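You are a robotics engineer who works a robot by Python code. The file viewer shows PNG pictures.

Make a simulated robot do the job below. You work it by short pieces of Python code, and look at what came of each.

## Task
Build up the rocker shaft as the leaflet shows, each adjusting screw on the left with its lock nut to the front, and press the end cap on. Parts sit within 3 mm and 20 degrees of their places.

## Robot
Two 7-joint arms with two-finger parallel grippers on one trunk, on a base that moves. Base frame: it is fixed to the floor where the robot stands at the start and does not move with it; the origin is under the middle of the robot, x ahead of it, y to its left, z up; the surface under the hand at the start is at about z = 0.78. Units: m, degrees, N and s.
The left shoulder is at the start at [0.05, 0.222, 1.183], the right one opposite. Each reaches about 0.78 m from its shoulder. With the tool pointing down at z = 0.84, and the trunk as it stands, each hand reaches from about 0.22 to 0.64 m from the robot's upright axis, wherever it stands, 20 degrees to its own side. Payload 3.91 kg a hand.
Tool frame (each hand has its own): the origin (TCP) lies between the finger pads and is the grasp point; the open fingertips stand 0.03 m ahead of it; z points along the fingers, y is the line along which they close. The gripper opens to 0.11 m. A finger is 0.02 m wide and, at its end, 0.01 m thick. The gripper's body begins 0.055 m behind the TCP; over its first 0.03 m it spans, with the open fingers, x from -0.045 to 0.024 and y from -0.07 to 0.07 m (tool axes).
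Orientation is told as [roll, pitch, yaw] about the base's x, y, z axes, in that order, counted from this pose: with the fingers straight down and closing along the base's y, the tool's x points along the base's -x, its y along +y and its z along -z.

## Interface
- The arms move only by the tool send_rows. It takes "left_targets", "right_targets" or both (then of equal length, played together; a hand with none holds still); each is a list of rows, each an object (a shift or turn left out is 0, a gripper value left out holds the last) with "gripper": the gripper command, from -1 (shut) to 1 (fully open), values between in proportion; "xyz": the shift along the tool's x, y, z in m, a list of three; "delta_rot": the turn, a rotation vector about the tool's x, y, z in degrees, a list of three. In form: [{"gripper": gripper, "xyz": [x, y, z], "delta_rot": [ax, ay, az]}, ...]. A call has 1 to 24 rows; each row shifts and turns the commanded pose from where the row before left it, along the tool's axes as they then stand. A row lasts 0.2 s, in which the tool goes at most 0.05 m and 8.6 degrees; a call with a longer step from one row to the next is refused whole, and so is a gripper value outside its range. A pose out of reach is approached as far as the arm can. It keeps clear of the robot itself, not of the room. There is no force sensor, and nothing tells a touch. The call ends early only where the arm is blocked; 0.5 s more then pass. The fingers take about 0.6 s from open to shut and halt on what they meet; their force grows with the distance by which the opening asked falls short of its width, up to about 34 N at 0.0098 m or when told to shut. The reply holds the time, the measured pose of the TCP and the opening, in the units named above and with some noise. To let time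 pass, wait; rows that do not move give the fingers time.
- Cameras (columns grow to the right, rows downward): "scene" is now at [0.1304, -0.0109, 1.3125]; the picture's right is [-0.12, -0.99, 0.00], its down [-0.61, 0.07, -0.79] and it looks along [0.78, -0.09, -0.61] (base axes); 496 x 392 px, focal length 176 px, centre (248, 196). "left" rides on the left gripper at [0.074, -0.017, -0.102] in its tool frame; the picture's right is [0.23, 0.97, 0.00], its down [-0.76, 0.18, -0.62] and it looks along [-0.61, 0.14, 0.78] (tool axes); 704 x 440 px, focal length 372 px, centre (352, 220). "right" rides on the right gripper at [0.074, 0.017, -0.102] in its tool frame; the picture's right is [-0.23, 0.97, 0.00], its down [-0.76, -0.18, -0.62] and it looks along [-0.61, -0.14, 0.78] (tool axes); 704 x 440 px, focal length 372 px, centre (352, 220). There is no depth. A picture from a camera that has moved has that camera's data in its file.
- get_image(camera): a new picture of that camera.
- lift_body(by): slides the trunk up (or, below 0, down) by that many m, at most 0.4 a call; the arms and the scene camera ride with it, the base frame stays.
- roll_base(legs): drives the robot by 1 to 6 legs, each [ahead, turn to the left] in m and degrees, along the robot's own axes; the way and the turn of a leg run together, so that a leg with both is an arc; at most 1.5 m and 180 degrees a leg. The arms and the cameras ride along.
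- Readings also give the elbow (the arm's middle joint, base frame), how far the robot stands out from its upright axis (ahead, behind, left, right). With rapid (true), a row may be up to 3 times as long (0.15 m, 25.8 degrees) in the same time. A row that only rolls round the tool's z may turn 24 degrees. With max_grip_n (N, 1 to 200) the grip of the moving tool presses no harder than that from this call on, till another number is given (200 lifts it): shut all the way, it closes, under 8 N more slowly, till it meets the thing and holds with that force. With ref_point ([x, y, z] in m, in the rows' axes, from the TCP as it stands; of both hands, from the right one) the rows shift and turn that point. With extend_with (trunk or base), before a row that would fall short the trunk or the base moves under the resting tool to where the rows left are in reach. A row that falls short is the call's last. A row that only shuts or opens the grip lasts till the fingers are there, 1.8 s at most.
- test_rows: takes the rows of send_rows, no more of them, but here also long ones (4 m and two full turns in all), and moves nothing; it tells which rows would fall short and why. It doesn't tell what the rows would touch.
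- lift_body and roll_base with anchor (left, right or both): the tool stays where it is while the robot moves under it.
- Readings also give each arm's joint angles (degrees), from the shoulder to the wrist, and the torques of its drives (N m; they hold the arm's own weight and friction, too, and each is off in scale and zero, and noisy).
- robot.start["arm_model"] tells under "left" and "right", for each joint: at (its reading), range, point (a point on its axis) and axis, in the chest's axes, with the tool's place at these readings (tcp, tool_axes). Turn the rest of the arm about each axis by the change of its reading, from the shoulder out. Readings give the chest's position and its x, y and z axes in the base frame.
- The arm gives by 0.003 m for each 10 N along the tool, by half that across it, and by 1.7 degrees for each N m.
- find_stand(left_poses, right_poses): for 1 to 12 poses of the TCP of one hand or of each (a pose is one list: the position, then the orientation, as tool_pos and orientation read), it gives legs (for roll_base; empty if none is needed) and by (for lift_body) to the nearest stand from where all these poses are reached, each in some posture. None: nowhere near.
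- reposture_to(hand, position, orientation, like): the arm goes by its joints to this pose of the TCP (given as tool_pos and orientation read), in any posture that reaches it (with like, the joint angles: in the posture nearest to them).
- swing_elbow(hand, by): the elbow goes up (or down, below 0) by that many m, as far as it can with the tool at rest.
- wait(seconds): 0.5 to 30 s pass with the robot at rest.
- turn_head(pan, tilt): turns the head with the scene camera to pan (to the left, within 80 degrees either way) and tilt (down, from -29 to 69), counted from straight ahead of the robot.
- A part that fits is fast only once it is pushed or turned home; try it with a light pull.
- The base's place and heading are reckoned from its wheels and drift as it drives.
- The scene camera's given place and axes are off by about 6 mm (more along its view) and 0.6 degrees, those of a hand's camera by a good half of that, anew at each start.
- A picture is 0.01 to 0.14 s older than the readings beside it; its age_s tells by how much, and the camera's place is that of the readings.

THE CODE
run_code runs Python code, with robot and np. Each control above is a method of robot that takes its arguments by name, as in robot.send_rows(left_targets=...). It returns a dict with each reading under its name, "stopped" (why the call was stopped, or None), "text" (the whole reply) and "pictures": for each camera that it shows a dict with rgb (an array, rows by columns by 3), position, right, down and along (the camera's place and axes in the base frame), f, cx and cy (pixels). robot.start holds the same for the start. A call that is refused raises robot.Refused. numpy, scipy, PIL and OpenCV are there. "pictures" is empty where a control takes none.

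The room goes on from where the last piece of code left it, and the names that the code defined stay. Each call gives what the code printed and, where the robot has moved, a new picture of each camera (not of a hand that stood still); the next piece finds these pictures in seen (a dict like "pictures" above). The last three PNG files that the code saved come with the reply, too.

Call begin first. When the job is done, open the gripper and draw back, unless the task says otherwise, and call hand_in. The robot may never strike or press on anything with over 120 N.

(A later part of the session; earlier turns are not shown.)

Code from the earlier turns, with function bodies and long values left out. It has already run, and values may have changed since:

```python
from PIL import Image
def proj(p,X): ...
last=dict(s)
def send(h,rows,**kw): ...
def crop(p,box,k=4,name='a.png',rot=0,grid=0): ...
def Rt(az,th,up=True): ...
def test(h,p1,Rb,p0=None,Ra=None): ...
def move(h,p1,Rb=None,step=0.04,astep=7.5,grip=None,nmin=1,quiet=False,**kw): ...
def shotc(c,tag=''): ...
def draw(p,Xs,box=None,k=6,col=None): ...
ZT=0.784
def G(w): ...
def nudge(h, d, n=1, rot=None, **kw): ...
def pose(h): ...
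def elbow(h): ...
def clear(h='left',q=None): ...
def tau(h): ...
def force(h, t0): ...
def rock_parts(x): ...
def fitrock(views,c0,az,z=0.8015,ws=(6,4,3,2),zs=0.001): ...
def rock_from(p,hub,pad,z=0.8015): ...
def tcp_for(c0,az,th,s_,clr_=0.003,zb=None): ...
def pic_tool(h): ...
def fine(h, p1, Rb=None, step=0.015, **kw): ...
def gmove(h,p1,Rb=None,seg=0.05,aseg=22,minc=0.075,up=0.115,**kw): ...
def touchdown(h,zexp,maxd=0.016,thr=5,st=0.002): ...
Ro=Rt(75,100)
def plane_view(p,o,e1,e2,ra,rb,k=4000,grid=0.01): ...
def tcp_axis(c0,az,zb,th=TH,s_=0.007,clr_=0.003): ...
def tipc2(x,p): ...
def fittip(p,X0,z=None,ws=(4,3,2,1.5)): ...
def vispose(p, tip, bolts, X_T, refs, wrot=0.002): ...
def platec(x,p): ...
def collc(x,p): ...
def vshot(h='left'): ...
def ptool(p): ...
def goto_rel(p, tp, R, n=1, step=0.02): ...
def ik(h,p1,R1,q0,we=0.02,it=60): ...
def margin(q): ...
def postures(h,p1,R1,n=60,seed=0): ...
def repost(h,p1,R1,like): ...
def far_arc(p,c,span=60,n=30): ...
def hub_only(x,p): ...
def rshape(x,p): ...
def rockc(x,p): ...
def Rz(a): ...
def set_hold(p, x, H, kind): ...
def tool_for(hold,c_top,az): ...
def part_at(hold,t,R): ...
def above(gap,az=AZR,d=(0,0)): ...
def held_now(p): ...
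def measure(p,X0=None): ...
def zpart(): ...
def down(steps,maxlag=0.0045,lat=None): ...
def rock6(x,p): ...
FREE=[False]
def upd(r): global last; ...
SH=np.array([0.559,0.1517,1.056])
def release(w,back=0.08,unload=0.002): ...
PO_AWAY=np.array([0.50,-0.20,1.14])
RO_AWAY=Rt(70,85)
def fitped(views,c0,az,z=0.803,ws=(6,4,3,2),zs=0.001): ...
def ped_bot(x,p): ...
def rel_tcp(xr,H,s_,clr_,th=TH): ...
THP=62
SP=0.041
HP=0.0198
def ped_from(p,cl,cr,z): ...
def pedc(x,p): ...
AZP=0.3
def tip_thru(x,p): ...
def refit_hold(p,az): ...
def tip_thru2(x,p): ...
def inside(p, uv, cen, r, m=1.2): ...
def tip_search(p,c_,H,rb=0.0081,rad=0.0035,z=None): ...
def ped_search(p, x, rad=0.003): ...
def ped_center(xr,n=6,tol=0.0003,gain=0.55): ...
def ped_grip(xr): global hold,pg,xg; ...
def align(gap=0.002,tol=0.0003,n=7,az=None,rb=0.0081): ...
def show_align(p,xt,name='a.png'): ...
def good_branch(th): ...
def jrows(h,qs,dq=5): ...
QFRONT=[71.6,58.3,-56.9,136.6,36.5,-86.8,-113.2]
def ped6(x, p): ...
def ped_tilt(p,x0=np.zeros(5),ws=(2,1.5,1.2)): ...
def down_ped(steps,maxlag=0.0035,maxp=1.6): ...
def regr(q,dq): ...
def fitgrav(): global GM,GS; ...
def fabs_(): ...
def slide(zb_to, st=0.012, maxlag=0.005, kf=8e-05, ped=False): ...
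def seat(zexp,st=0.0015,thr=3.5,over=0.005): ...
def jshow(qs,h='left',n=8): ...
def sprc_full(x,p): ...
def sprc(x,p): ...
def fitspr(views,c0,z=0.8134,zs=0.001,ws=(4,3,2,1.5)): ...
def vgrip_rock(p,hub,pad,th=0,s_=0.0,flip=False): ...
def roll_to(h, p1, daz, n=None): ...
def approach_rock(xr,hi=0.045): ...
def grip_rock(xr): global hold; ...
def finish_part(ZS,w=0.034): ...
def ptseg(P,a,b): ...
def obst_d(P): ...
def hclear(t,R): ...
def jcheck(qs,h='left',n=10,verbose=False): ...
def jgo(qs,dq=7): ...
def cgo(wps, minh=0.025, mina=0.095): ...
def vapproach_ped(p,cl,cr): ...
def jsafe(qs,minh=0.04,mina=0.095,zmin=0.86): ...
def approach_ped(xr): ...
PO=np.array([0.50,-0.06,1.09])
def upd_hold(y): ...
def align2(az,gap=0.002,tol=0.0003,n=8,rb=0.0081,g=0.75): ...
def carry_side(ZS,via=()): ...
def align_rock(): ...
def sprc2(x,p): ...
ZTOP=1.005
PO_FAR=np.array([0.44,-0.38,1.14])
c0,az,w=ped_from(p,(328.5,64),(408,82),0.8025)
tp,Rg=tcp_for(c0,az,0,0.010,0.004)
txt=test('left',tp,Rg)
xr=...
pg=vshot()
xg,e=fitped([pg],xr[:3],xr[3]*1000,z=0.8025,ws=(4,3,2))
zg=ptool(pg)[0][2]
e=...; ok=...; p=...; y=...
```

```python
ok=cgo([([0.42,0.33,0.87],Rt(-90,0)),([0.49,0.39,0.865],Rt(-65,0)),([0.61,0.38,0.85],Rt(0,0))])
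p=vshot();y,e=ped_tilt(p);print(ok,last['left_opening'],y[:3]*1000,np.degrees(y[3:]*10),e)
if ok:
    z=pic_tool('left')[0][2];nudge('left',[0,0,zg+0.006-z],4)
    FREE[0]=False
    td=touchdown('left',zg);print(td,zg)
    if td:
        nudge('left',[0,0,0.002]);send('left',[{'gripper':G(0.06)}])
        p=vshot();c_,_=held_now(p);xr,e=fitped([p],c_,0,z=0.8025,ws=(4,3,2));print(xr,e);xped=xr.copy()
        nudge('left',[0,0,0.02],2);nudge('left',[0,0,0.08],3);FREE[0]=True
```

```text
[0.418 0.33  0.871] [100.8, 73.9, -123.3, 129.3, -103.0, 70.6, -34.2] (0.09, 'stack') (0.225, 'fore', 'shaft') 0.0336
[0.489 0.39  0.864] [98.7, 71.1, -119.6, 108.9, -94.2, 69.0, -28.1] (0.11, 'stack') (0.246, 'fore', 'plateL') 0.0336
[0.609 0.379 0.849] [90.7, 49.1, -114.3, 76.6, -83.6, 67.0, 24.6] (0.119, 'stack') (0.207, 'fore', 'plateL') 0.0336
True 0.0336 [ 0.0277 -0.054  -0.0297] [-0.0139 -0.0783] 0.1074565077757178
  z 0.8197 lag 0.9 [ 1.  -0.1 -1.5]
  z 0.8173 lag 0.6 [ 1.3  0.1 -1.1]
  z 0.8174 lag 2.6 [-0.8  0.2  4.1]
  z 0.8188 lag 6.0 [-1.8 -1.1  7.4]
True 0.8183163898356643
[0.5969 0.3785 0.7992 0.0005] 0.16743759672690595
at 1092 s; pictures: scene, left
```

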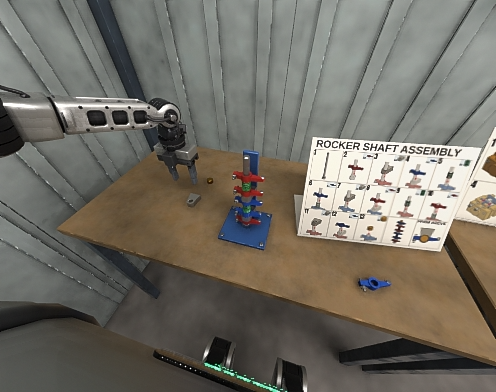

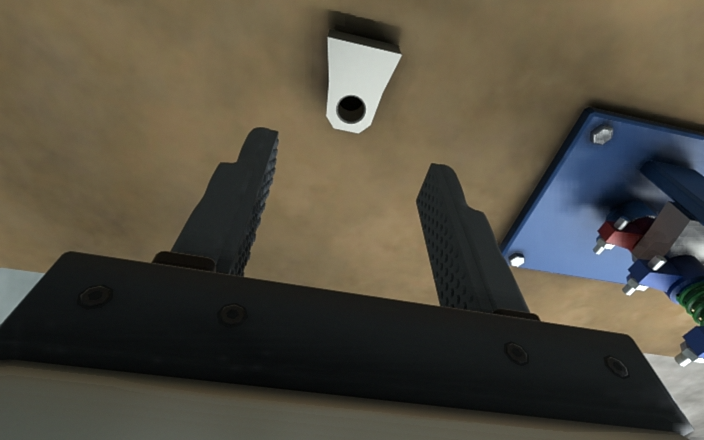

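```python
move('right',PO_AWAY,RO_AWAY);move('right',PO,Ro)
xr=xped.copy();xr[2]=0.8015
tp,Rg=rel_tcp(xr,HP,SP,0.002,THP)
Qh=ik('left',tp+[0,0,0.10],Rg,[50,74,-75,115,3,-38,-96])
Q1=ik('left',[0.60,0.50,0.95],Rt(-10,0),last['left_joint angles']);Q2=ik('left',[0.60,0.49,0.95],Rt(0,THP),Qh)
if jsafe([Q1,Q2,Qh]) and jgo([Q1,Q2,Qh]):
    print(test('left',tp,Rg))
    p,xr=approach_ped(xr)
    p,xr=ped_center(xr,n=8)
    draw(p,[k[0] for k in pedc(xr,p)]).save('a.png');print(fabs_())
```

```text
right at [ 0.501  -0.2007  1.1414] err mm [ 1.  -0.7  1.4] deg [-0.05  0.14  0.34] open 0.1101 q [85.4, 94.0, -85.2, 118.7, -6.9, 44.6, -84.6]
right at [ 0.4989 -0.0577  1.0879] err mm [-1.1  2.3 -2.1] deg [ 0.35  0.15 -0.44] open 0.1101 q [66.7, 71.5, -86.7, 124.5, 31.2, 28.5, -138.0]
[0.599 0.5   0.949] [100.6, 60.3, -108.9, 68.5, -81.0, 83.1, -4.4] (0.238, 'stack') (0.342, 'fore', 'plateL') 0.0594
[0.602 0.49  0.939] [72.6, 88.1, -96.5, 106.2, 14.1, -17.7, -103.8] (0.23, 'stack') (0.357, 'fore', 'plateL') 0.0594
[0.612 0.378 0.904] [64.5, 74.4, -94.1, 114.4, -2.6, -39.7, -87.2] (0.117, 'stack') (0.248, 'fore', 'shaft') 0.0594
every row is in reach
left at [0.6125 0.3779 0.8405] err mm [ 1.  -0.8 -1.1] deg [ 0.05  0.1  -0.18] open 0.0594 q [55.3, 68.9, -93.6, 105.8, -16.5, -37.5, -76.1]
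[0.5992 0.3783 0.8013 0.0001] 0.04770110656729057
[0.5991 0.3778 0.8015 0.0002] 0.06588823528753265
[0.5996 0.3792 0.801  0.    ] 0.06772994092514689
off [ 0.15 -0.36  4.51] rot [0.11 0.23 0.17] e 0.06 z 0.8010
off [-1.07  0.33  0.49] rot [0.05 0.12 0.14] e 0.05 z 0.8008
off [ 0.11 -0.37 -0.48] rot [0.07 0.19 0.14] e 0.06 z 0.8006
off [-0.13  0.56 -0.56] rot [0.1  0.18 0.17] e 0.05 z 0.8012
off [ 0.14 -0.4   0.48] rot [0.06 0.23 0.16] e 0.05 z 0.8007
off [ 0.17 -0.47 -0.57] rot [-0.02  0.28  0.13] e 0.05 z 0.8016
off [-0.1   0.4   0.49] rot [0.04 0.29 0.14] e 0.05 z 0.8004
off [0.59 0.29 0.03] rot [-0.03  0.17  0.15] e 0.05 z 0.8021
[ 1.0549 -0.1066  0.0727]
at 1113 s; pictures: scene, right, left, a.png
```

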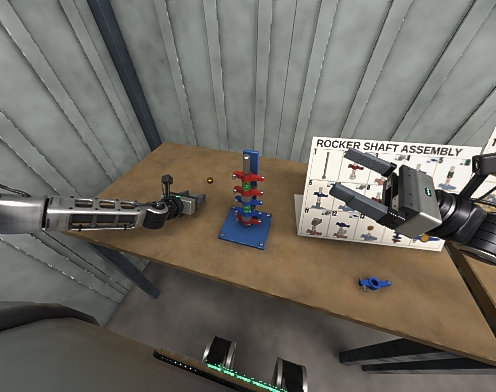

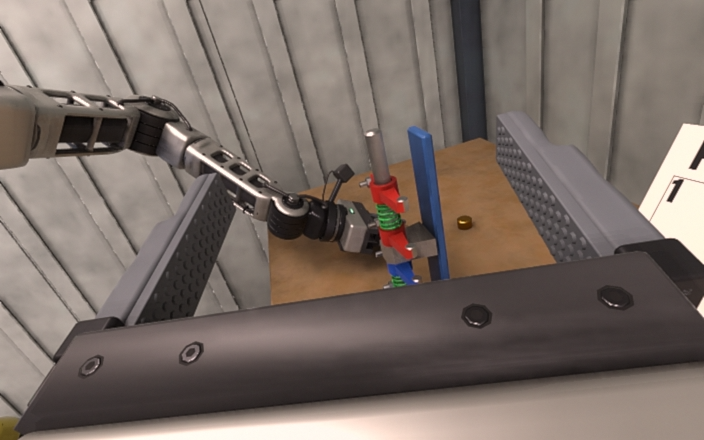

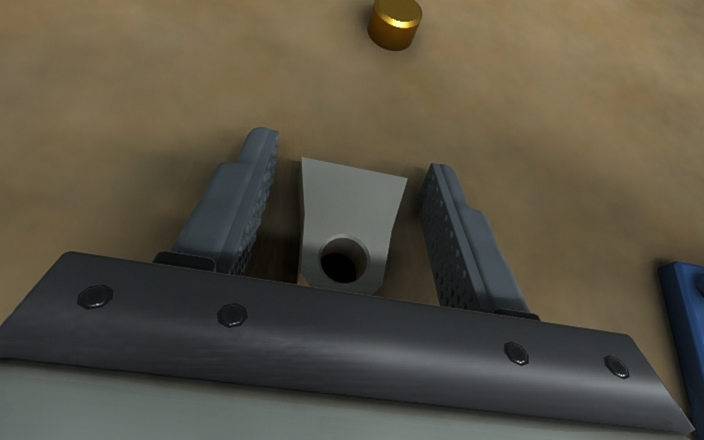

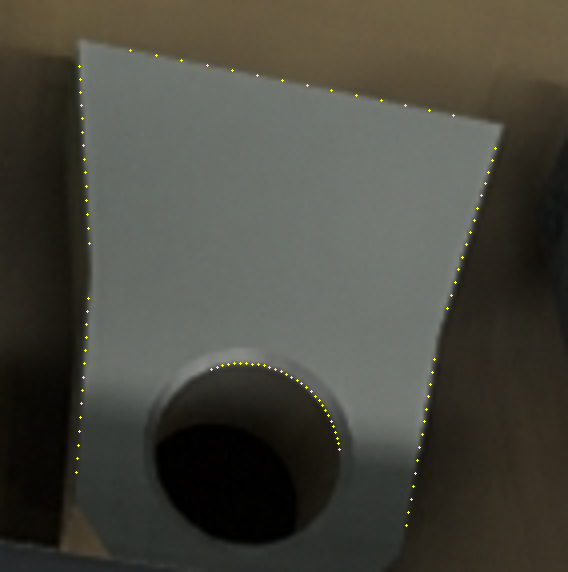

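```python
ped_grip(xr)
nudge('left',[0,0,0.02],4);FREE[0]=True
p=vshot();y,e=ped_tilt(p);print(last['left_opening'],y[:3]*1000,np.degrees(y[3:]*10),e)
ZS=ZTOP
if 0.039<last['left_opening']<0.043 and np.abs(np.degrees(y[3:]*10)).max()<1:
    Q1=ik('left',[0.59,0.34,0.98],Rt(0,THP),last['left_joint angles'])
    if jsafe([Q1,QFRONT],zmin=0.83):
        rows,pts=jrows('left',[Q1,QFRONT],6);send('left',rows)
        move('left',*above(0.03,AZP))
        print(test('left',*above(ZS-SH[2],AZP)))
        p=vshot();y,e=ped_tilt(p);print(last['left_opening'],'slip',y[:3]*1000,np.degrees(y[3:]*10),e)
```

```text
open 0.0408
e 0.05 yaw in hand -0.1958439071295187 foot centre in tool [ 5.4508 -0.044  21.7238]
0.0408 [ 0.0482 -0.0029 -0.026 ] [-0.1274  0.0458] 0.05454399968898622
left at [0.5733 0.1512 1.1117] err mm [-1.  -0.7  0.5] deg [ 0.14 -0.2  -0.04] open 0.0408 q [94.6, 39.9, -82.8, 131.7, 37.2, -93.7, -93.9]
every row is in reach
0.0408 slip [ 0.198   0.0097 -0.0568] [-0.3817  0.1072] 0.07955044914650031
at 1122 s; pictures: scene, left
```

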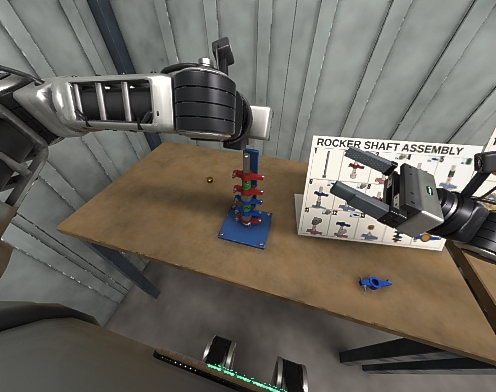

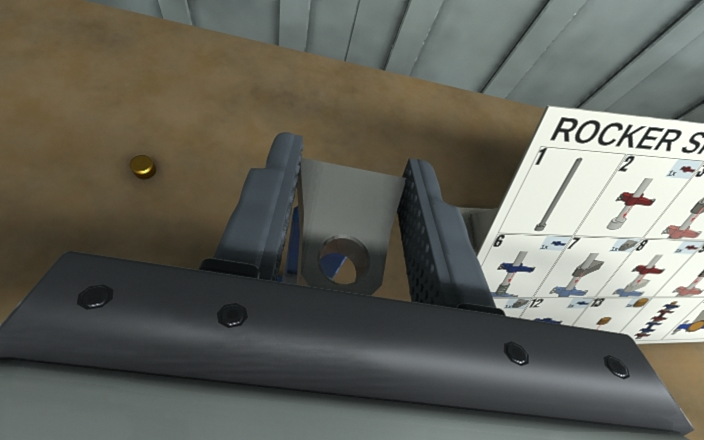

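```python
upd_hold(y)
goto_rel(p,*above(0.007,AZP),2)
p=vshot();y,e=ped_tilt(p);print('slip',y[:3]*1000,np.degrees(y[3:]*10),e);upd_hold(y)
p,xt,d=align(az=AZP,n=10,tol=0.0005)
show_align(p,xt)
y,e=ped_tilt(p);print('slip',y[:3]*1000,np.degrees(y[3:]*10),e)
```

```text
slip [ 0.036   0.017  -0.0314] [-0.0575  0.0289] 0.08144584875805236
align d mm [-1.15  1.35 -5.17] rot [0.01 0.1  0.01] score 1.40 tip [0.5597 0.1521 1.056 ]
align d mm [-0.65 -0.1  -1.64] rot [ 0.    0.08 -0.05] score 1.42 tip [0.5589 0.1516 1.056 ]
align d mm [-0.95 -0.05  0.16] rot [ 0.07  0.03 -0.13] score 1.40 tip [0.5582 0.1519 1.056 ]
align d mm [ 0.8  -0.9   1.06] rot [ 0.04  0.05 -0.15] score 1.54 tip [0.5586 0.1521 1.056 ]
align d mm [ 0.35  0.   -1.02] rot [0.06 0.   0.01] score 1.42 tip [0.5587 0.1511 1.056 ]
slip [ 0.0245 -0.0131 -0.0295] [-0.0556 -0.0033] 0.09313885453190085
at 1128 s; pictures: scene, left, a.png
```

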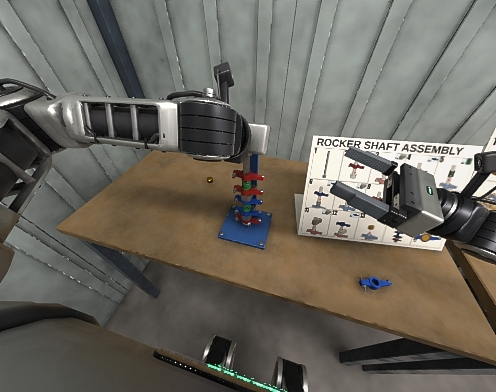

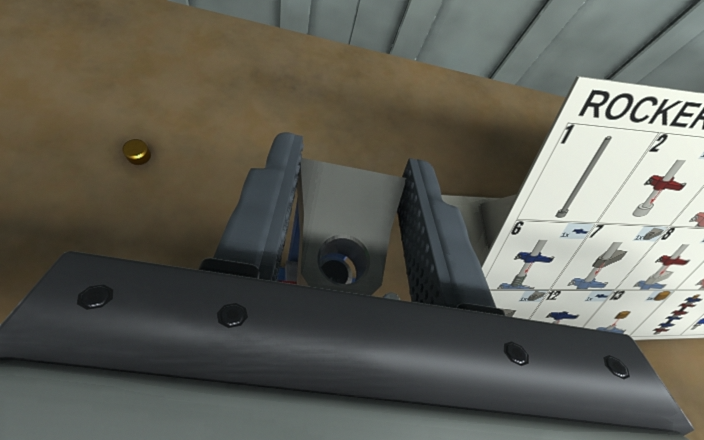

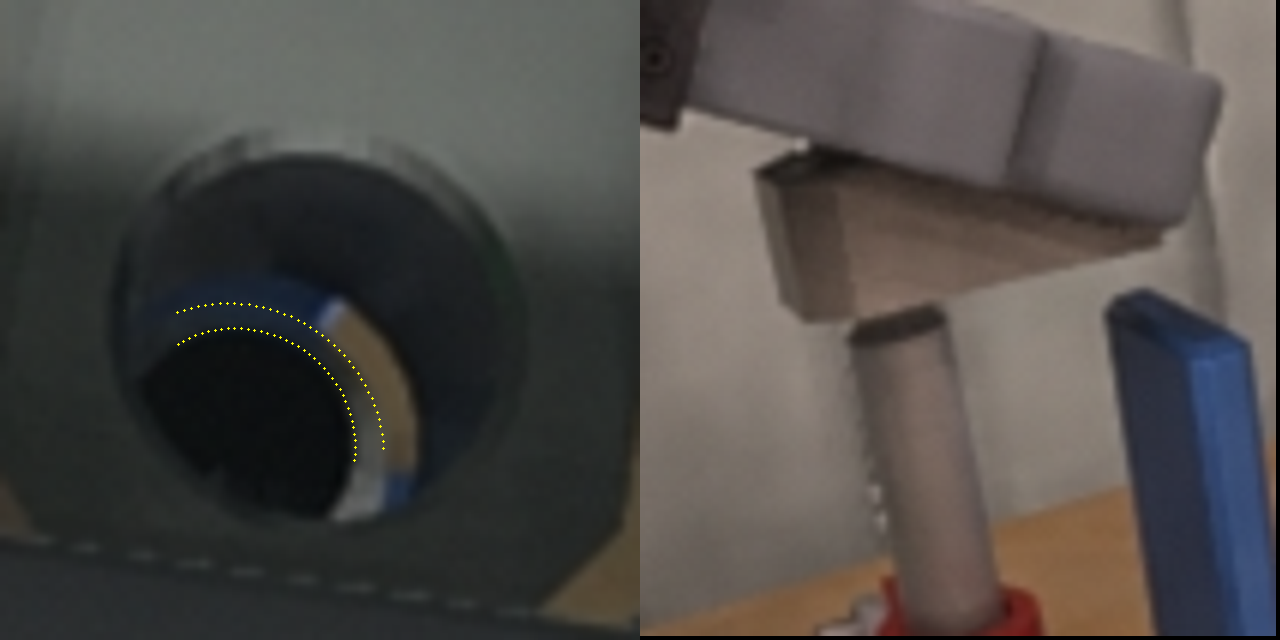

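```python
FREE[0]=False
nudge('left',[0.00015,0,-0.0015])
p=vshot();c_,_=held_now(p);xt,e=tip_search(p,c_,HP,0.0081,0.0025);dd=(xt-c_)[:2];print(dd*1000,c_[2]-HP)
if np.linalg.norm(dd)<0.0008:
    ok=down_ped([0.0015]*11+[0.002]*3);print(ok,fabs_())
    p=vshot();show_align(p,xt)
```

```text
[0.45 0.15] 1.0569167539978936
  bottom 1.0571 lag 0.8 xy [-0.4 -0.6] F [ 1.  -0.2  0.7] 0.0408 slip [ 0.  0. -0.] pitch -0.1 yaw 0.0
  bottom 1.0544 lag -0.5 xy [-1.1 -0.1] F [ 0.5 -0.4  0.5] 0.0408 slip [ 0. -0. -0.] pitch -0.1 yaw 0.0
  bottom 1.0528 lag -0.5 xy [-1.2  0.9] F [ 0.7 -0.4  0.6] 0.0408 slip [-0. -0. -0.] pitch 0.0 yaw -0.0
  bottom 1.0516 lag -0.2 xy [-0.8 -0.8] F [0.5 0.1 0.8] 0.0408 slip [ 0.1 -0.  -0. ] pitch -0.3 yaw 0.0
  bottom 1.0490 lag -1.3 xy [ 0.1 -0. ] F [-0.   0.2  0.7] 0.0408 slip [-0. -0. -0.] pitch -0.0 yaw -0.0
  bottom 1.0481 lag -0.7 xy [-0.8 -0.9] F [ 1.  -0.5  0.4] 0.0408 slip [-0. -0. -0.] pitch 0.1 yaw -0.0
  bottom 1.0467 lag -0.6 xy [-0.2  0.3] F [ 0.7 -0.1  0.4] 0.0408 slip [-0. -0. -0.] pitch 0.1 yaw -0.1
  bottom 1.0457 lag -0.1 xy [-0.  -0.4] F [ 1.1 -0.   0.3] 0.0408 slip [-0. -0. -0.] pitch 0.0 yaw -0.0
  bottom 1.0443 lag -0.0 xy [ 0.4 -0.9] F [ 0.9 -0.3  0.6] 0.0408 slip [-0. -0. -0.] pitch -0.0 yaw -0.0
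  bottom 1.0430 lag 0.2 xy [ 0.  -0.3] F [ 0.7 -0.3  0.3] 0.0408 slip [-0. -0. -0.] pitch -0.1 yaw -0.0
  bottom 1.0417 lag 0.4 xy [0.3 0.9] F [ 0.9 -0.   0.3] 0.0408 slip [-0. -0. -0.] pitch -0.1 yaw -0.0
  bottom 1.0384 lag -0.9 xy [-0.3 -0.7] F [-0.3  2.3  0.8] 0.0408 slip [-0.  -0.  -0.2] pitch 0.3 yaw -0.0
  bottom 1.0381 lag 0.8 xy [-0.8 -0.1] F [1.4 0.5 1.2] 0.0408 slip [-0.   0.  -0.2] pitch 0.2 yaw -0.0
  bottom 1.0350 lag -0.3 xy [-0.2 -1. ] F [ 1.7 -0.3  0.1] 0.0408 slip [ 0. -0.  0.] pitch -0.1 yaw -0.0
True [-0.3673  0.6309  0.2931]
at 1137 s; pictures: scene, left, a.png
```

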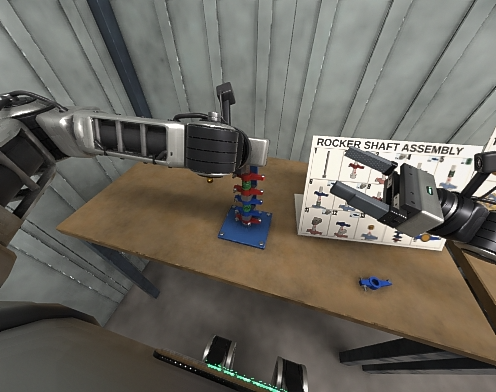

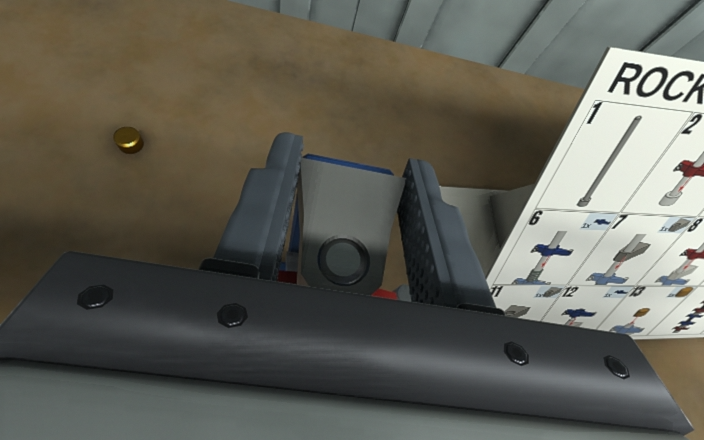

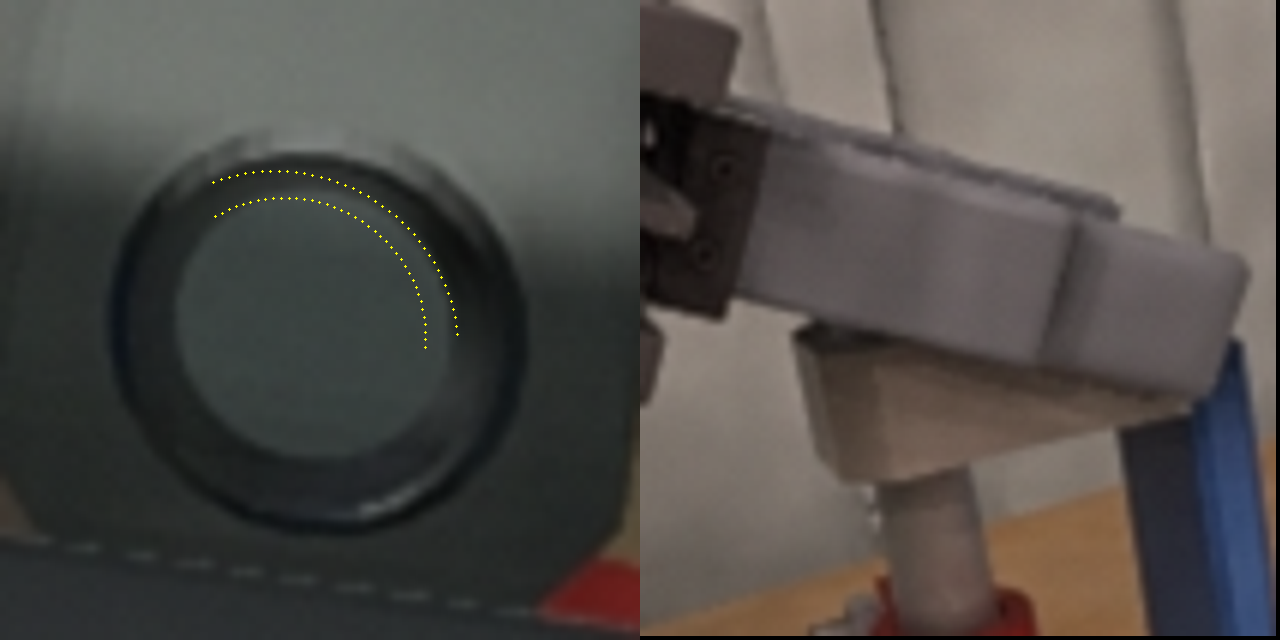

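```python
ok=slide(ZS+0.006,st=0.008,ped=True);print(ok)
zb=seat(ZS) if ok else None;print(zb)
if zb is not None and abs(zb-ZS)<0.003:
    nudge('left',[0,0,0.002]);send('left',[{'gripper':G(0.054)}]);print(last['left_opening'])
    nudge('left',[-0.012,0,0.025],4);nudge('left',[0,0,0.065],3);FREE[0]=True
    print(pose('left')[0],last['left_joint angles'])
    pr=shotc('right');w,z=proj(pr,SH).astype(int);crop(pr,(w-50,z-20,w+80,z+130),5,'a.png')
```

```text
bottom 1.0260 lag -1.4 xy [-0.5 -0.2] F [0.6 0.9 0.5] 0.0408 slip [0. 0. 0.] pitch -0.5
  bottom 1.0194 lag 1.5 xy [-0.2 -0. ] F [-0.7  0.5  0.4] 0.0408 slip [ 0.1 -0.   0.1] pitch -0.5
  bottom 1.0103 lag -1.1 xy [-0.4 -0.3] F [-1.9  0.4  0.9] 0.0408 slip [ 0.1 -0.   0.1] pitch -1.0
True
  seat: bottom 1.0097 (4.7 mm over) [ 2.5 -1.1  1. ]
  seat: bottom 1.0086 (3.6 mm over) [ 2.8 -0.3  0.7]
  seat: bottom 1.0068 (1.8 mm over) [ 0.9 -0.2 -0.1]
  seat: bottom 1.0048 (-0.2 mm over) [-1.   0.4  0.5]
  seat: bottom 1.0046 (-0.4 mm over) [-0.5  0.3  1.9]
  seat: bottom 1.0045 (-0.5 mm over) [-1.6  1.   4.9]
1.0045212783227861
0.0539
[0.5608 0.1517 1.1194] [94.7, 40.0, -81.4, 134.0, 38.8, -95.9, -93.1]
at 1145 s; pictures: scene, left, a.png
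```

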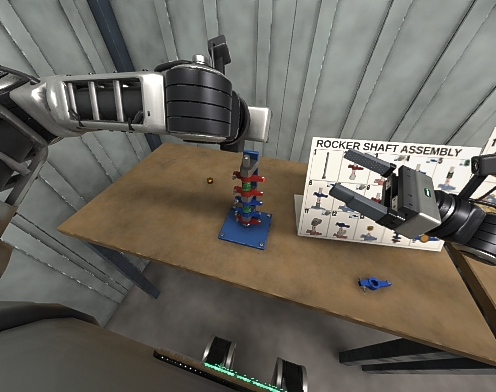

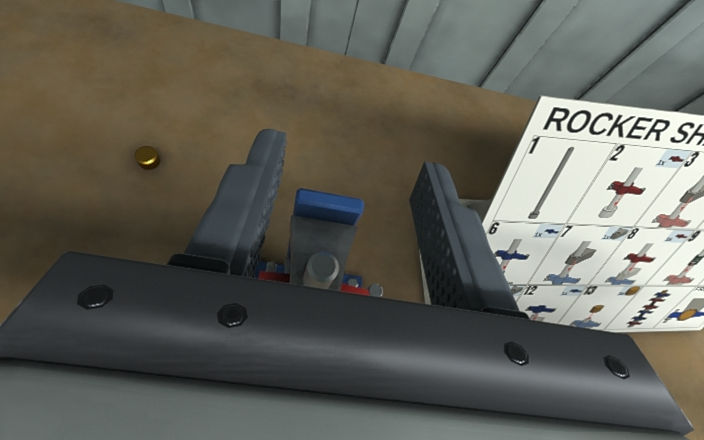

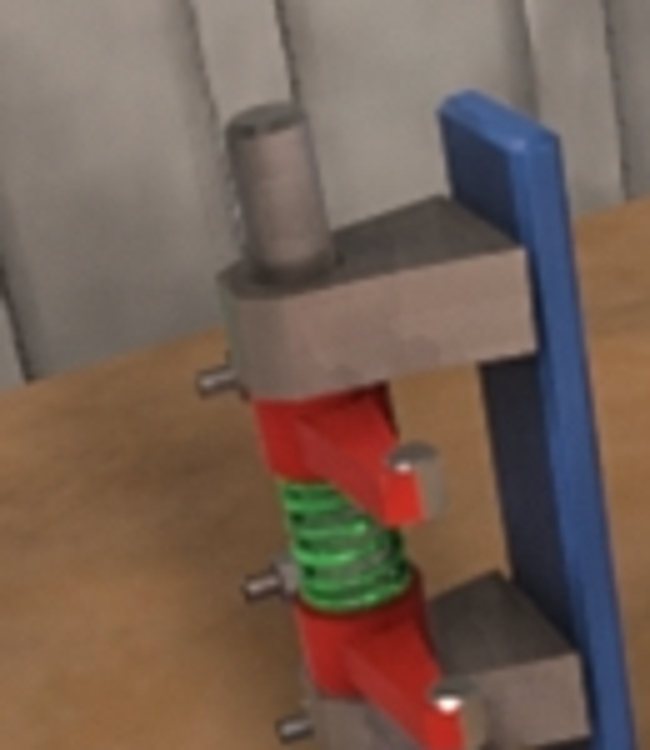

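```python
ZTOP=1.0245
move('right',PO_AWAY,RO_AWAY);move('right',PO_FAR,Rt(45,85))
send('left',[{'gripper':G(0.052)}])
def plan(wps,q=None):
    q=np.array(last['left_joint angles'],float) if q is None else q;out=[]
    for t,R in wps:
        q=ik('left',t,R,q)
        if q is None: print('no ik',t);break
        out.append(q)
    return out
tp,Rg=tcp_axis([0.47,-0.225],-75,ZT)
W=[([0.56,0.06,1.13],Rt(-15,60)),([0.52,-0.04,1.10],Rt(-40,55)),([0.48,-0.12,1.0],Rt(-60,50)),(tp+[0,0,0.07],Rg),(tp,Rg)]
qs=plan(W);jcheck(qs)
```

```text
right at [ 0.4997 -0.1963  1.1423] err mm [-0.3  3.7  2.3] deg [ 0.05 -0.15  0.25] open 0.1101 q [85.9, 94.1, -85.2, 119.3, -6.9, 44.1, -84.4]
right at [ 0.4406 -0.3825  1.1401] err mm [ 0.6 -2.5  0.1] deg [-0.06 -0.06 -0.26] open 0.1101 q [86.3, 123.0, -86.3, 112.8, -3.8, 53.8, -86.8]
[  97.   28.  -79.  126.   44.  -88. -100.] [0.56 0.06 1.13] hand (0.04, 'shaft') arm (0.218, 'fore', 'shaft') zmin 1.120 elbow [0.42 0.39 1.18]
[  94.   19.  -80.  122.   50.  -72. -113.] [ 0.52 -0.04  1.1 ] hand (0.07, 'shaft') arm (0.195, 'fore', 'shaft') zmin 1.100 elbow [0.44 0.34 1.17]
[  85.    9.  -91.  113.   47.  -56. -125.] [ 0.48 -0.12  1.  ] hand (0.08, 'stack') arm (0.142, 'fore', 'shaft') zmin 1.000 elbow [0.45 0.29 1.12]
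[  76.   -6. -103.   88.   46.  -34. -140.] [ 0.466 -0.21   0.884] hand (0.109, 'leaf') arm (0.119, 'fore', 'shaft') zmin 0.884 elbow [0.44 0.21 1.07]
[  67.   -8. -107.   80.   39.  -28. -141.] [ 0.466 -0.21   0.814] hand (0.073, 'leaf') arm (0.122, 'fore', 'shaft') zmin 0.814 elbow [0.42 0.21 1.03]
at 1149 s; pictures: scene, right
```

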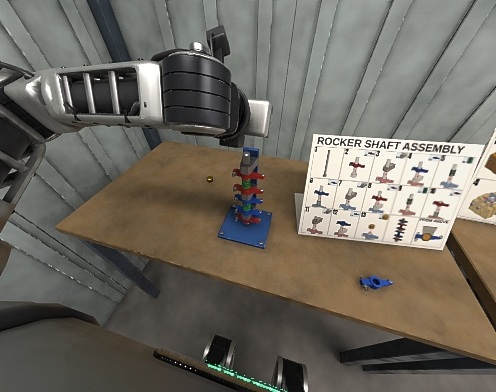

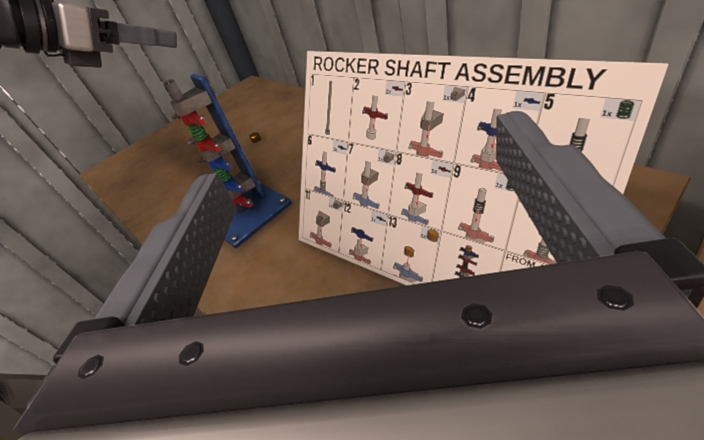

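```python
ok=cgo(W[:4],mina=0.11)
p=vshot();print(ok,elbow('left'),test('left',tp,Rg))
```

```text
[0.56  0.06  1.132] [97.1, 28.3, -78.8, 125.8, 44.9, -88.3, -100.4] (0.074, 'shaft') (0.219, 'fore', 'shaft') 0.0526
[ 0.519 -0.04   1.1  ] [93.4, 19.2, -80.2, 121.7, 48.6, -72.1, -113.2] (0.084, 'stack') (0.194, 'fore', 'shaft') 0.0526
[ 0.48  -0.121  1.   ] [84.6, 9.3, -90.2, 113.3, 46.2, -56.6, -125.4] (0.112, 'stack') (0.142, 'fore', 'shaft') 0.0526
[ 0.468 -0.21   0.885] [75.0, -5.8, -102.2, 87.9, 47.3, -34.4, -142.8] (0.107, 'leaf') (0.121, 'fore', 'shaft') 0.0526
True [0.4379 0.2143 1.0666] every row is in reach
at 1156 s; pictures: scene, left
```

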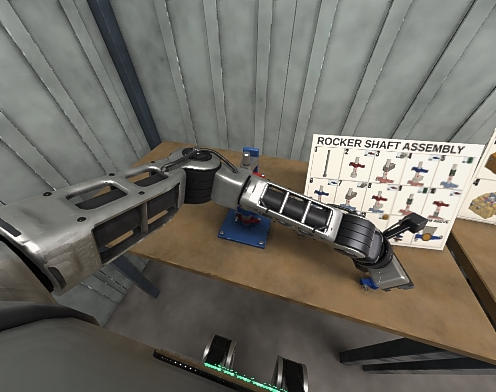

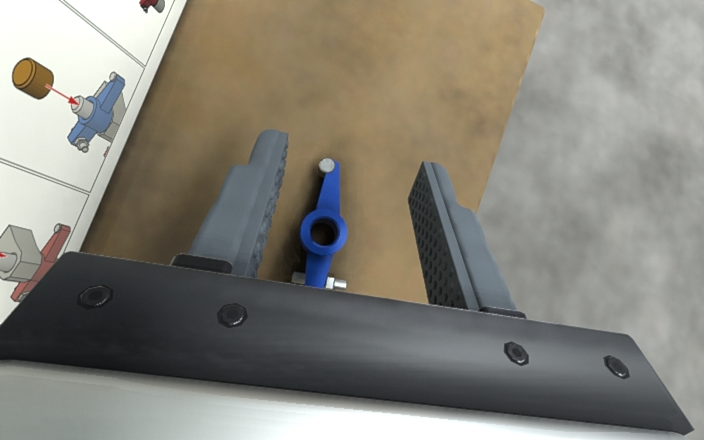

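```python
h,az=rock_from(p,(324,231),(327,165));xr,e=fitrock([p],h,az,z=0.8);print(xr,e)
p,xr=approach_rock(xr,hi=0.035)
print(fabs_(),clear('left'),elbow('left'),last['left_joint angles'])
Image.fromarray(shotc('right')['rgb']).save('b.png')
```

```text
[ 0.473  -0.2167  0.7988 -0.0751] 0.08893239565116953
every row is in reach
left at [ 0.4698 -0.2012  0.848 ] err mm [ 0.9  0.1 -0.9] deg [ 0.16 -0.22  0.05] open 0.0526 q [69.6, -4.4, -103.5, 86.0, 42.3, -32.2, -143.8]
   min clearance (0.128, 'fore', 'shaft') elbow [0.4309 0.2205 1.038 ]
[ 0.4729 -0.2156  0.8    -0.0739] 0.22718262104099754
[ 0.474  -0.2149  0.7985 -0.0754] 0.12749493827042307
[ 0.4732 -0.2154  0.7979 -0.0753] 0.13362735291425423 to go (tool) [ 0.8491  0.4521 -0.5855]
[0.2224 0.8202 1.1422] (0.135, 'fore', 'shaft') [0.4248 0.2173 1.0203] [65.5, -5.0, -105.5, 81.8, 38.5, -28.7, -143.5]
at 1159 s; pictures: scene, left, a.png, b.png
```

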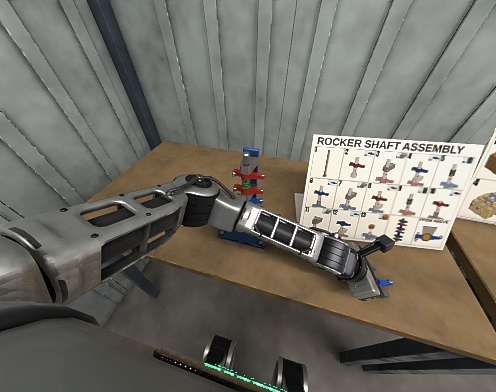

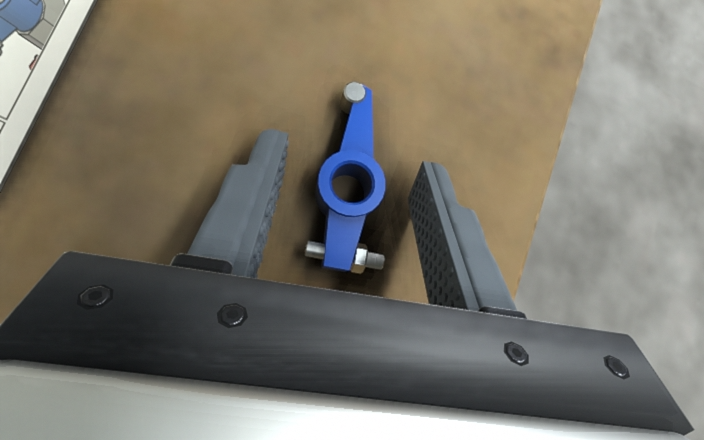

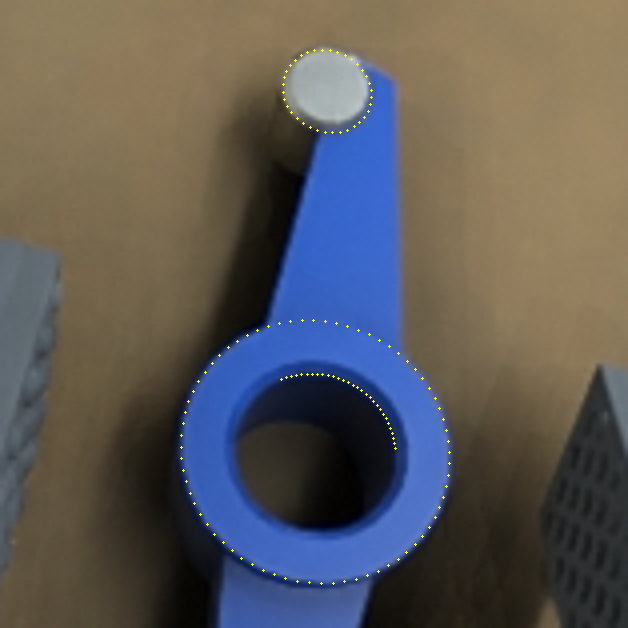

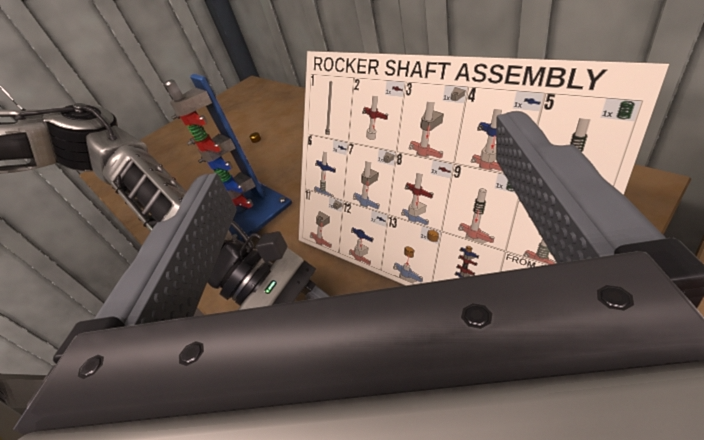

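```python
grip_rock(xr)
nudge('left',[0,0,0.02],3);FREE[0]=True;nudge('left',[0,0,0.05],2)
W=[([0.48,-0.12,1.0],Rt(-60,50)),([0.52,-0.04,1.15],Rt(-40,52)),([0.56,0.12,1.17],Rt(-25,52)),([0.60,0.30,1.15],Rt(-15,52)),([0.67,0.44,1.07],Rt(0,52))]
qs=plan(W);Qs=ik('left',[0.60,0.42,1.08],Rt(-65,50),[100,70,-100,80,-40,65,-70]);jcheck(qs+[Qs]);print(last['left_opening'])
```

```text
0.0265 [ 0.4735 -0.2161  0.7988 -0.0753] 0.11069365639726347
[-0.0014 -0.0002  0.0221] [ 0.7687  0.0014 -0.6396]
[  84.    9.  -90.  113.   46.  -57. -126.] [ 0.48 -0.12  1.  ] hand (0.107, 'stack') arm (0.119, 'fore', 'shaft') zmin 0.894 elbow [0.45 0.29 1.12]
[ 100.   18.  -74.  116.   62.  -76. -118.] [ 0.52 -0.04  1.15] hand (0.096, 'stack') arm (0.145, 'fore', 'shaft') zmin 1.014 elbow [0.44 0.34 1.2 ]
[ 100.   43.  -70.  124.   68.  -79. -124.] [0.56 0.12 1.17] hand (0.084, 'shaft') arm (0.229, 'fore', 'shaft') zmin 1.153 elbow [0.38 0.45 1.19]
[  92.   70.  -67.  119.   74.  -68. -144.] [0.6  0.3  1.15] hand (0.078, 'shaft') arm (0.262, 'fore', 'shaft') zmin 1.150 elbow [0.27 0.53 1.16]
[  82.   73.  -73.   99.   65.  -53. -149.] [0.67 0.44 1.07] hand (0.123, 'plate') arm (0.294, 'fore', 'shaft') zmin 1.070 elbow [0.25 0.54 1.14]
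[105.  73. -99.  76. -42.  74. -68.] [0.6  0.42 1.08] hand (0.177, 'stack') arm (0.319, 'fore', 'plateL') zmin 1.080 elbow [0.25 0.54 1.17]
0.0265
at 1163 s; pictures: scene, left, a.png
```

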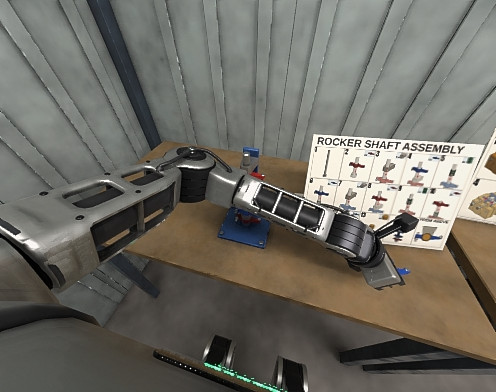

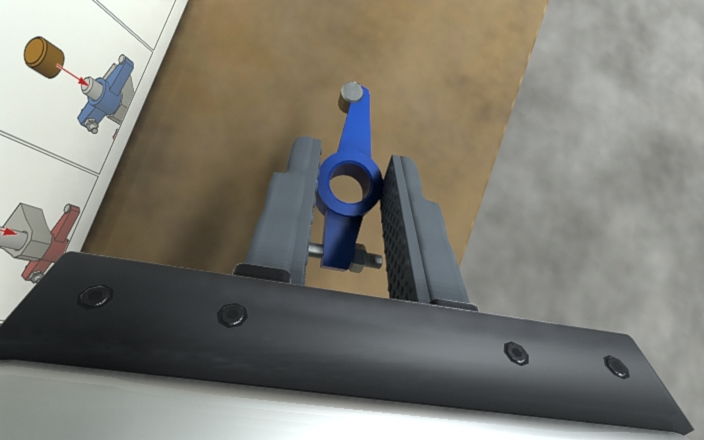

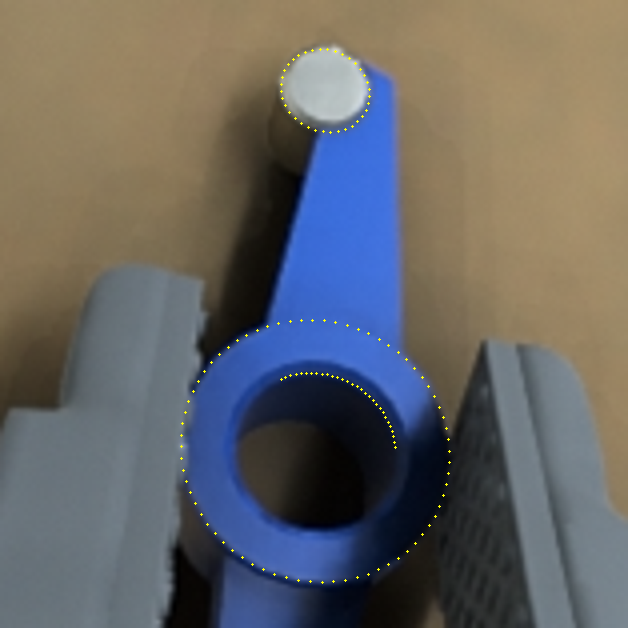

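```python
ZS=ZTOP
ok=cgo(W,mina=0.11)
ok=ok and jsafe([Qs]) and jgo([Qs],6)
if ok:
    move('right',PO_AWAY,RO_AWAY);move('right',PO,Ro)
    tA,RA=above(0.035)
    ok=cgo([(tA+[0,0.13,0],RA)],minh=0.04)
if ok:
    move('left',tA,RA);print(test('left',*above(ZS-SH[2])))
    d=align_rock()
```

```text
[ 0.481 -0.121  1.003] [85.2, 8.9, -90.3, 112.8, 46.8, -56.7, -125.7] (0.112, 'stack') (0.141, 'fore', 'shaft') 0.0265
[ 0.519 -0.037  1.152] [101.3, 18.5, -75.9, 117.0, 62.3, -74.1, -117.6] (0.131, 'shaft') (0.229, 'fore', 'shaft') 0.0265
[0.562 0.121 1.171] [101.1, 43.3, -71.4, 123.1, 68.8, -77.7, -123.4] (0.085, 'shaft') (0.263, 'fore', 'shaft') 0.0265
[0.6   0.3   1.153] [92.9, 70.0, -67.9, 118.6, 74.0, -67.4, -144.4] (0.119, 'plate') (0.298, 'fore', 'shaft') 0.0265
[0.671 0.44  1.072] [81.8, 73.3, -72.4, 99.2, 65.1, -52.9, -149.7] (0.186, 'stack') (0.312, 'fore', 'plateL') 0.0265
[0.599 0.418 1.083] [123.0, 71.2, -123.6, 76.3, -32.8, 70.9, -71.9] (0.191, 'stack') (0.414, 'fore', 'plateL') 0.0265
right at [ 0.4986 -0.201   1.1398] err mm [-1.4 -1.  -0.2] deg [-0.11  0.   -0.06] open 0.1101 q [84.0, 94.9, -82.4, 119.5, -7.2, 44.6, -83.2]
right at [ 0.5008 -0.0597  1.0895] err mm [ 0.8  0.3 -0.5] deg [ 0.03  0.12 -0.05] open 0.1101 q [65.9, 72.1, -82.7, 125.3, 27.3, 27.1, -132.0]
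[0.56  0.298 1.122] [124.1, 63.3, -118.8, 86.4, -27.5, 77.8, -75.0] (0.109, 'stack') (0.338, 'fore', 'plateL') 0.0265
left at [0.5574 0.1673 1.1239] err mm [-1.3 -0.5  0.2] deg [-0.26 -0.02 -0.13] open 0.0265 q [123.7, 51.1, -117.5, 97.0, -25.5, 59.1, -64.6]
every row is in reach
hold check mm [-0.0712 -0.0653  0.3332] -90.27261560816402 0.09200389526043462 0.0265
align d mm [-2.   -0.35 -4.89] rot [ 0.21 -0.06 -0.3 ] score 1.74 tip [0.5594 0.1524 1.056 ]
align d mm [-0.15  0.25 -1.34] rot [ 0.25 -0.09 -0.2 ] score 1.78 tip [0.5598 0.1512 1.056 ]
at 1187 s; pictures: scene, right, left, a.png
```

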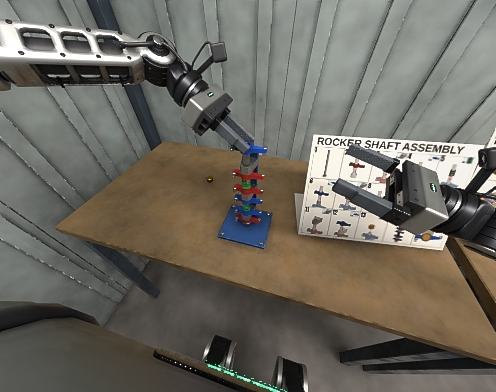

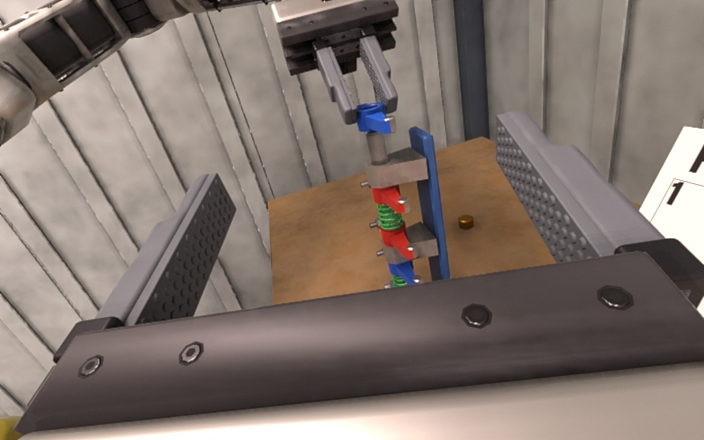

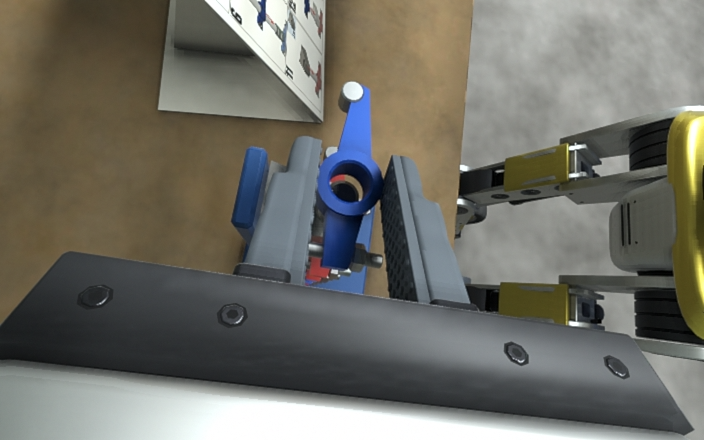

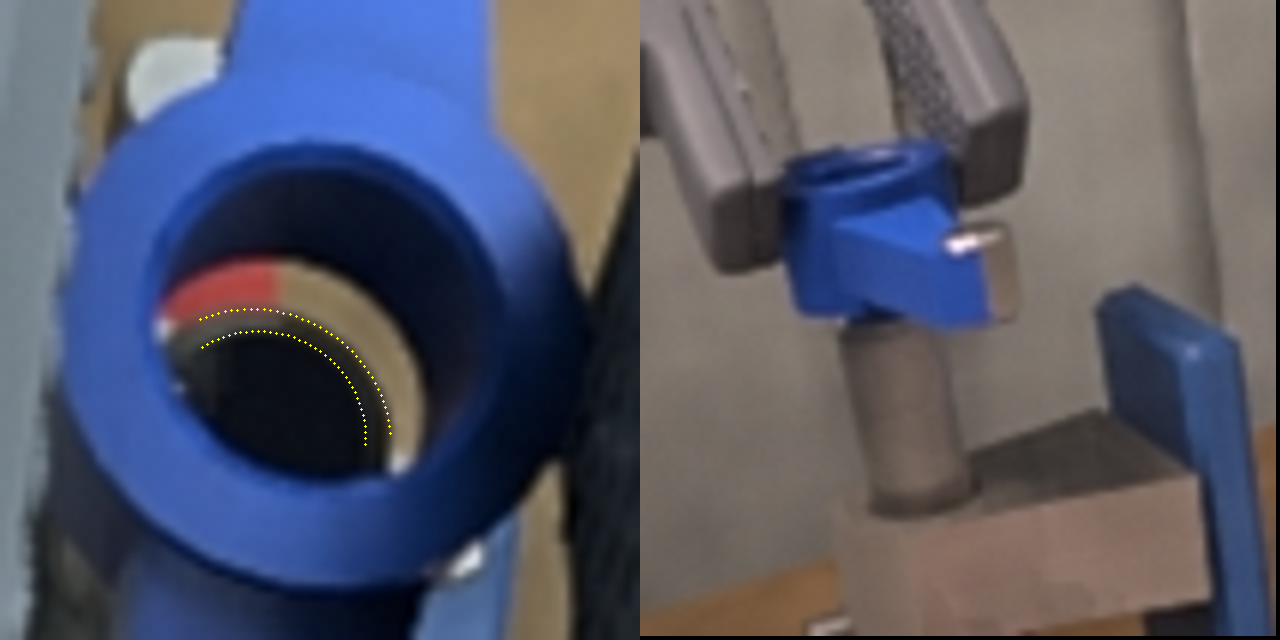

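```python
FREE[0]=False
ok=down([0.002,0.002,0.002,0.002,0.003,0.004,0.005,0.005]);F=fabs_();print(ok,F)
if ok and np.linalg.norm(F)<7: zb=finish_part(ZS)
pr=shotc('right');w,z=proj(pr,SH).astype(int);crop(pr,(w-50,z-30,w+80,z+100),6,'b.png');pr_nocap=pr
```

```text
bottom 1.0562 lag -1.3 xy [-0.3 -0.8] tilt [0.1 0.2] F [ 1.2 -2.3 -0. ] 0.0265
  bottom 1.0553 lag -0.2 xy [ 0.5 -0.6] tilt [-0.   0.3] F [ 1.2 -2.2 -0.1] 0.0265
  bottom 1.0534 lag -0.2 xy [-0.4  0.3] tilt [0.  0.2] F [-0.9  0.3  0.7] 0.0265
  bottom 1.0518 lag 0.3 xy [-0.1 -0.1] tilt [0.  0.2] F [ 0.8 -1.3  0.2] 0.0265
  bottom 1.0479 lag -0.7 xy [-0.4 -0. ] tilt [-0.2  0.2] F [ 3.1 -1.7 -0.2] 0.0265
  bottom 1.0440 lag -0.6 xy [-0.5 -0.6] tilt [0.1 0.3] F [ 1.6 -2.  -0.3] 0.0265
  bottom 1.0387 lag -0.8 xy [-1.  -0.4] tilt [0.  0.2] F [ 1.8 -2.7 -0.5] 0.0265
  bottom 1.0338 lag -0.7 xy [-0.5 -0.4] tilt [0.  0.2] F [ 4.2 -1.9 -0.6] 0.0265
True [ 1.8796  1.0025 -0.2973]
  bottom 1.0301 lag -0.4 xy [-0.4 -0.6] F [ 0.2  0.6 -0.6] 0.0265 
True
  seat: bottom 1.0293 (4.8 mm over) [1.3 1.4 0. ]
  seat: bottom 1.0270 (2.5 mm over) [ 0.1  1.6 -0.6]
  seat: bottom 1.0255 (1.0 mm over) [-0.2  0.6 -0.5]
  seat: bottom 1.0237 (-0.8 mm over) [-0.6  0.6  1.8]
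  seat: bottom 1.0250 (0.5 mm over) [0.8 1.1 6. ]
1.025005990159074
open 0.0334
at 1198 s; pictures: scene, left, a.png, b.png
```

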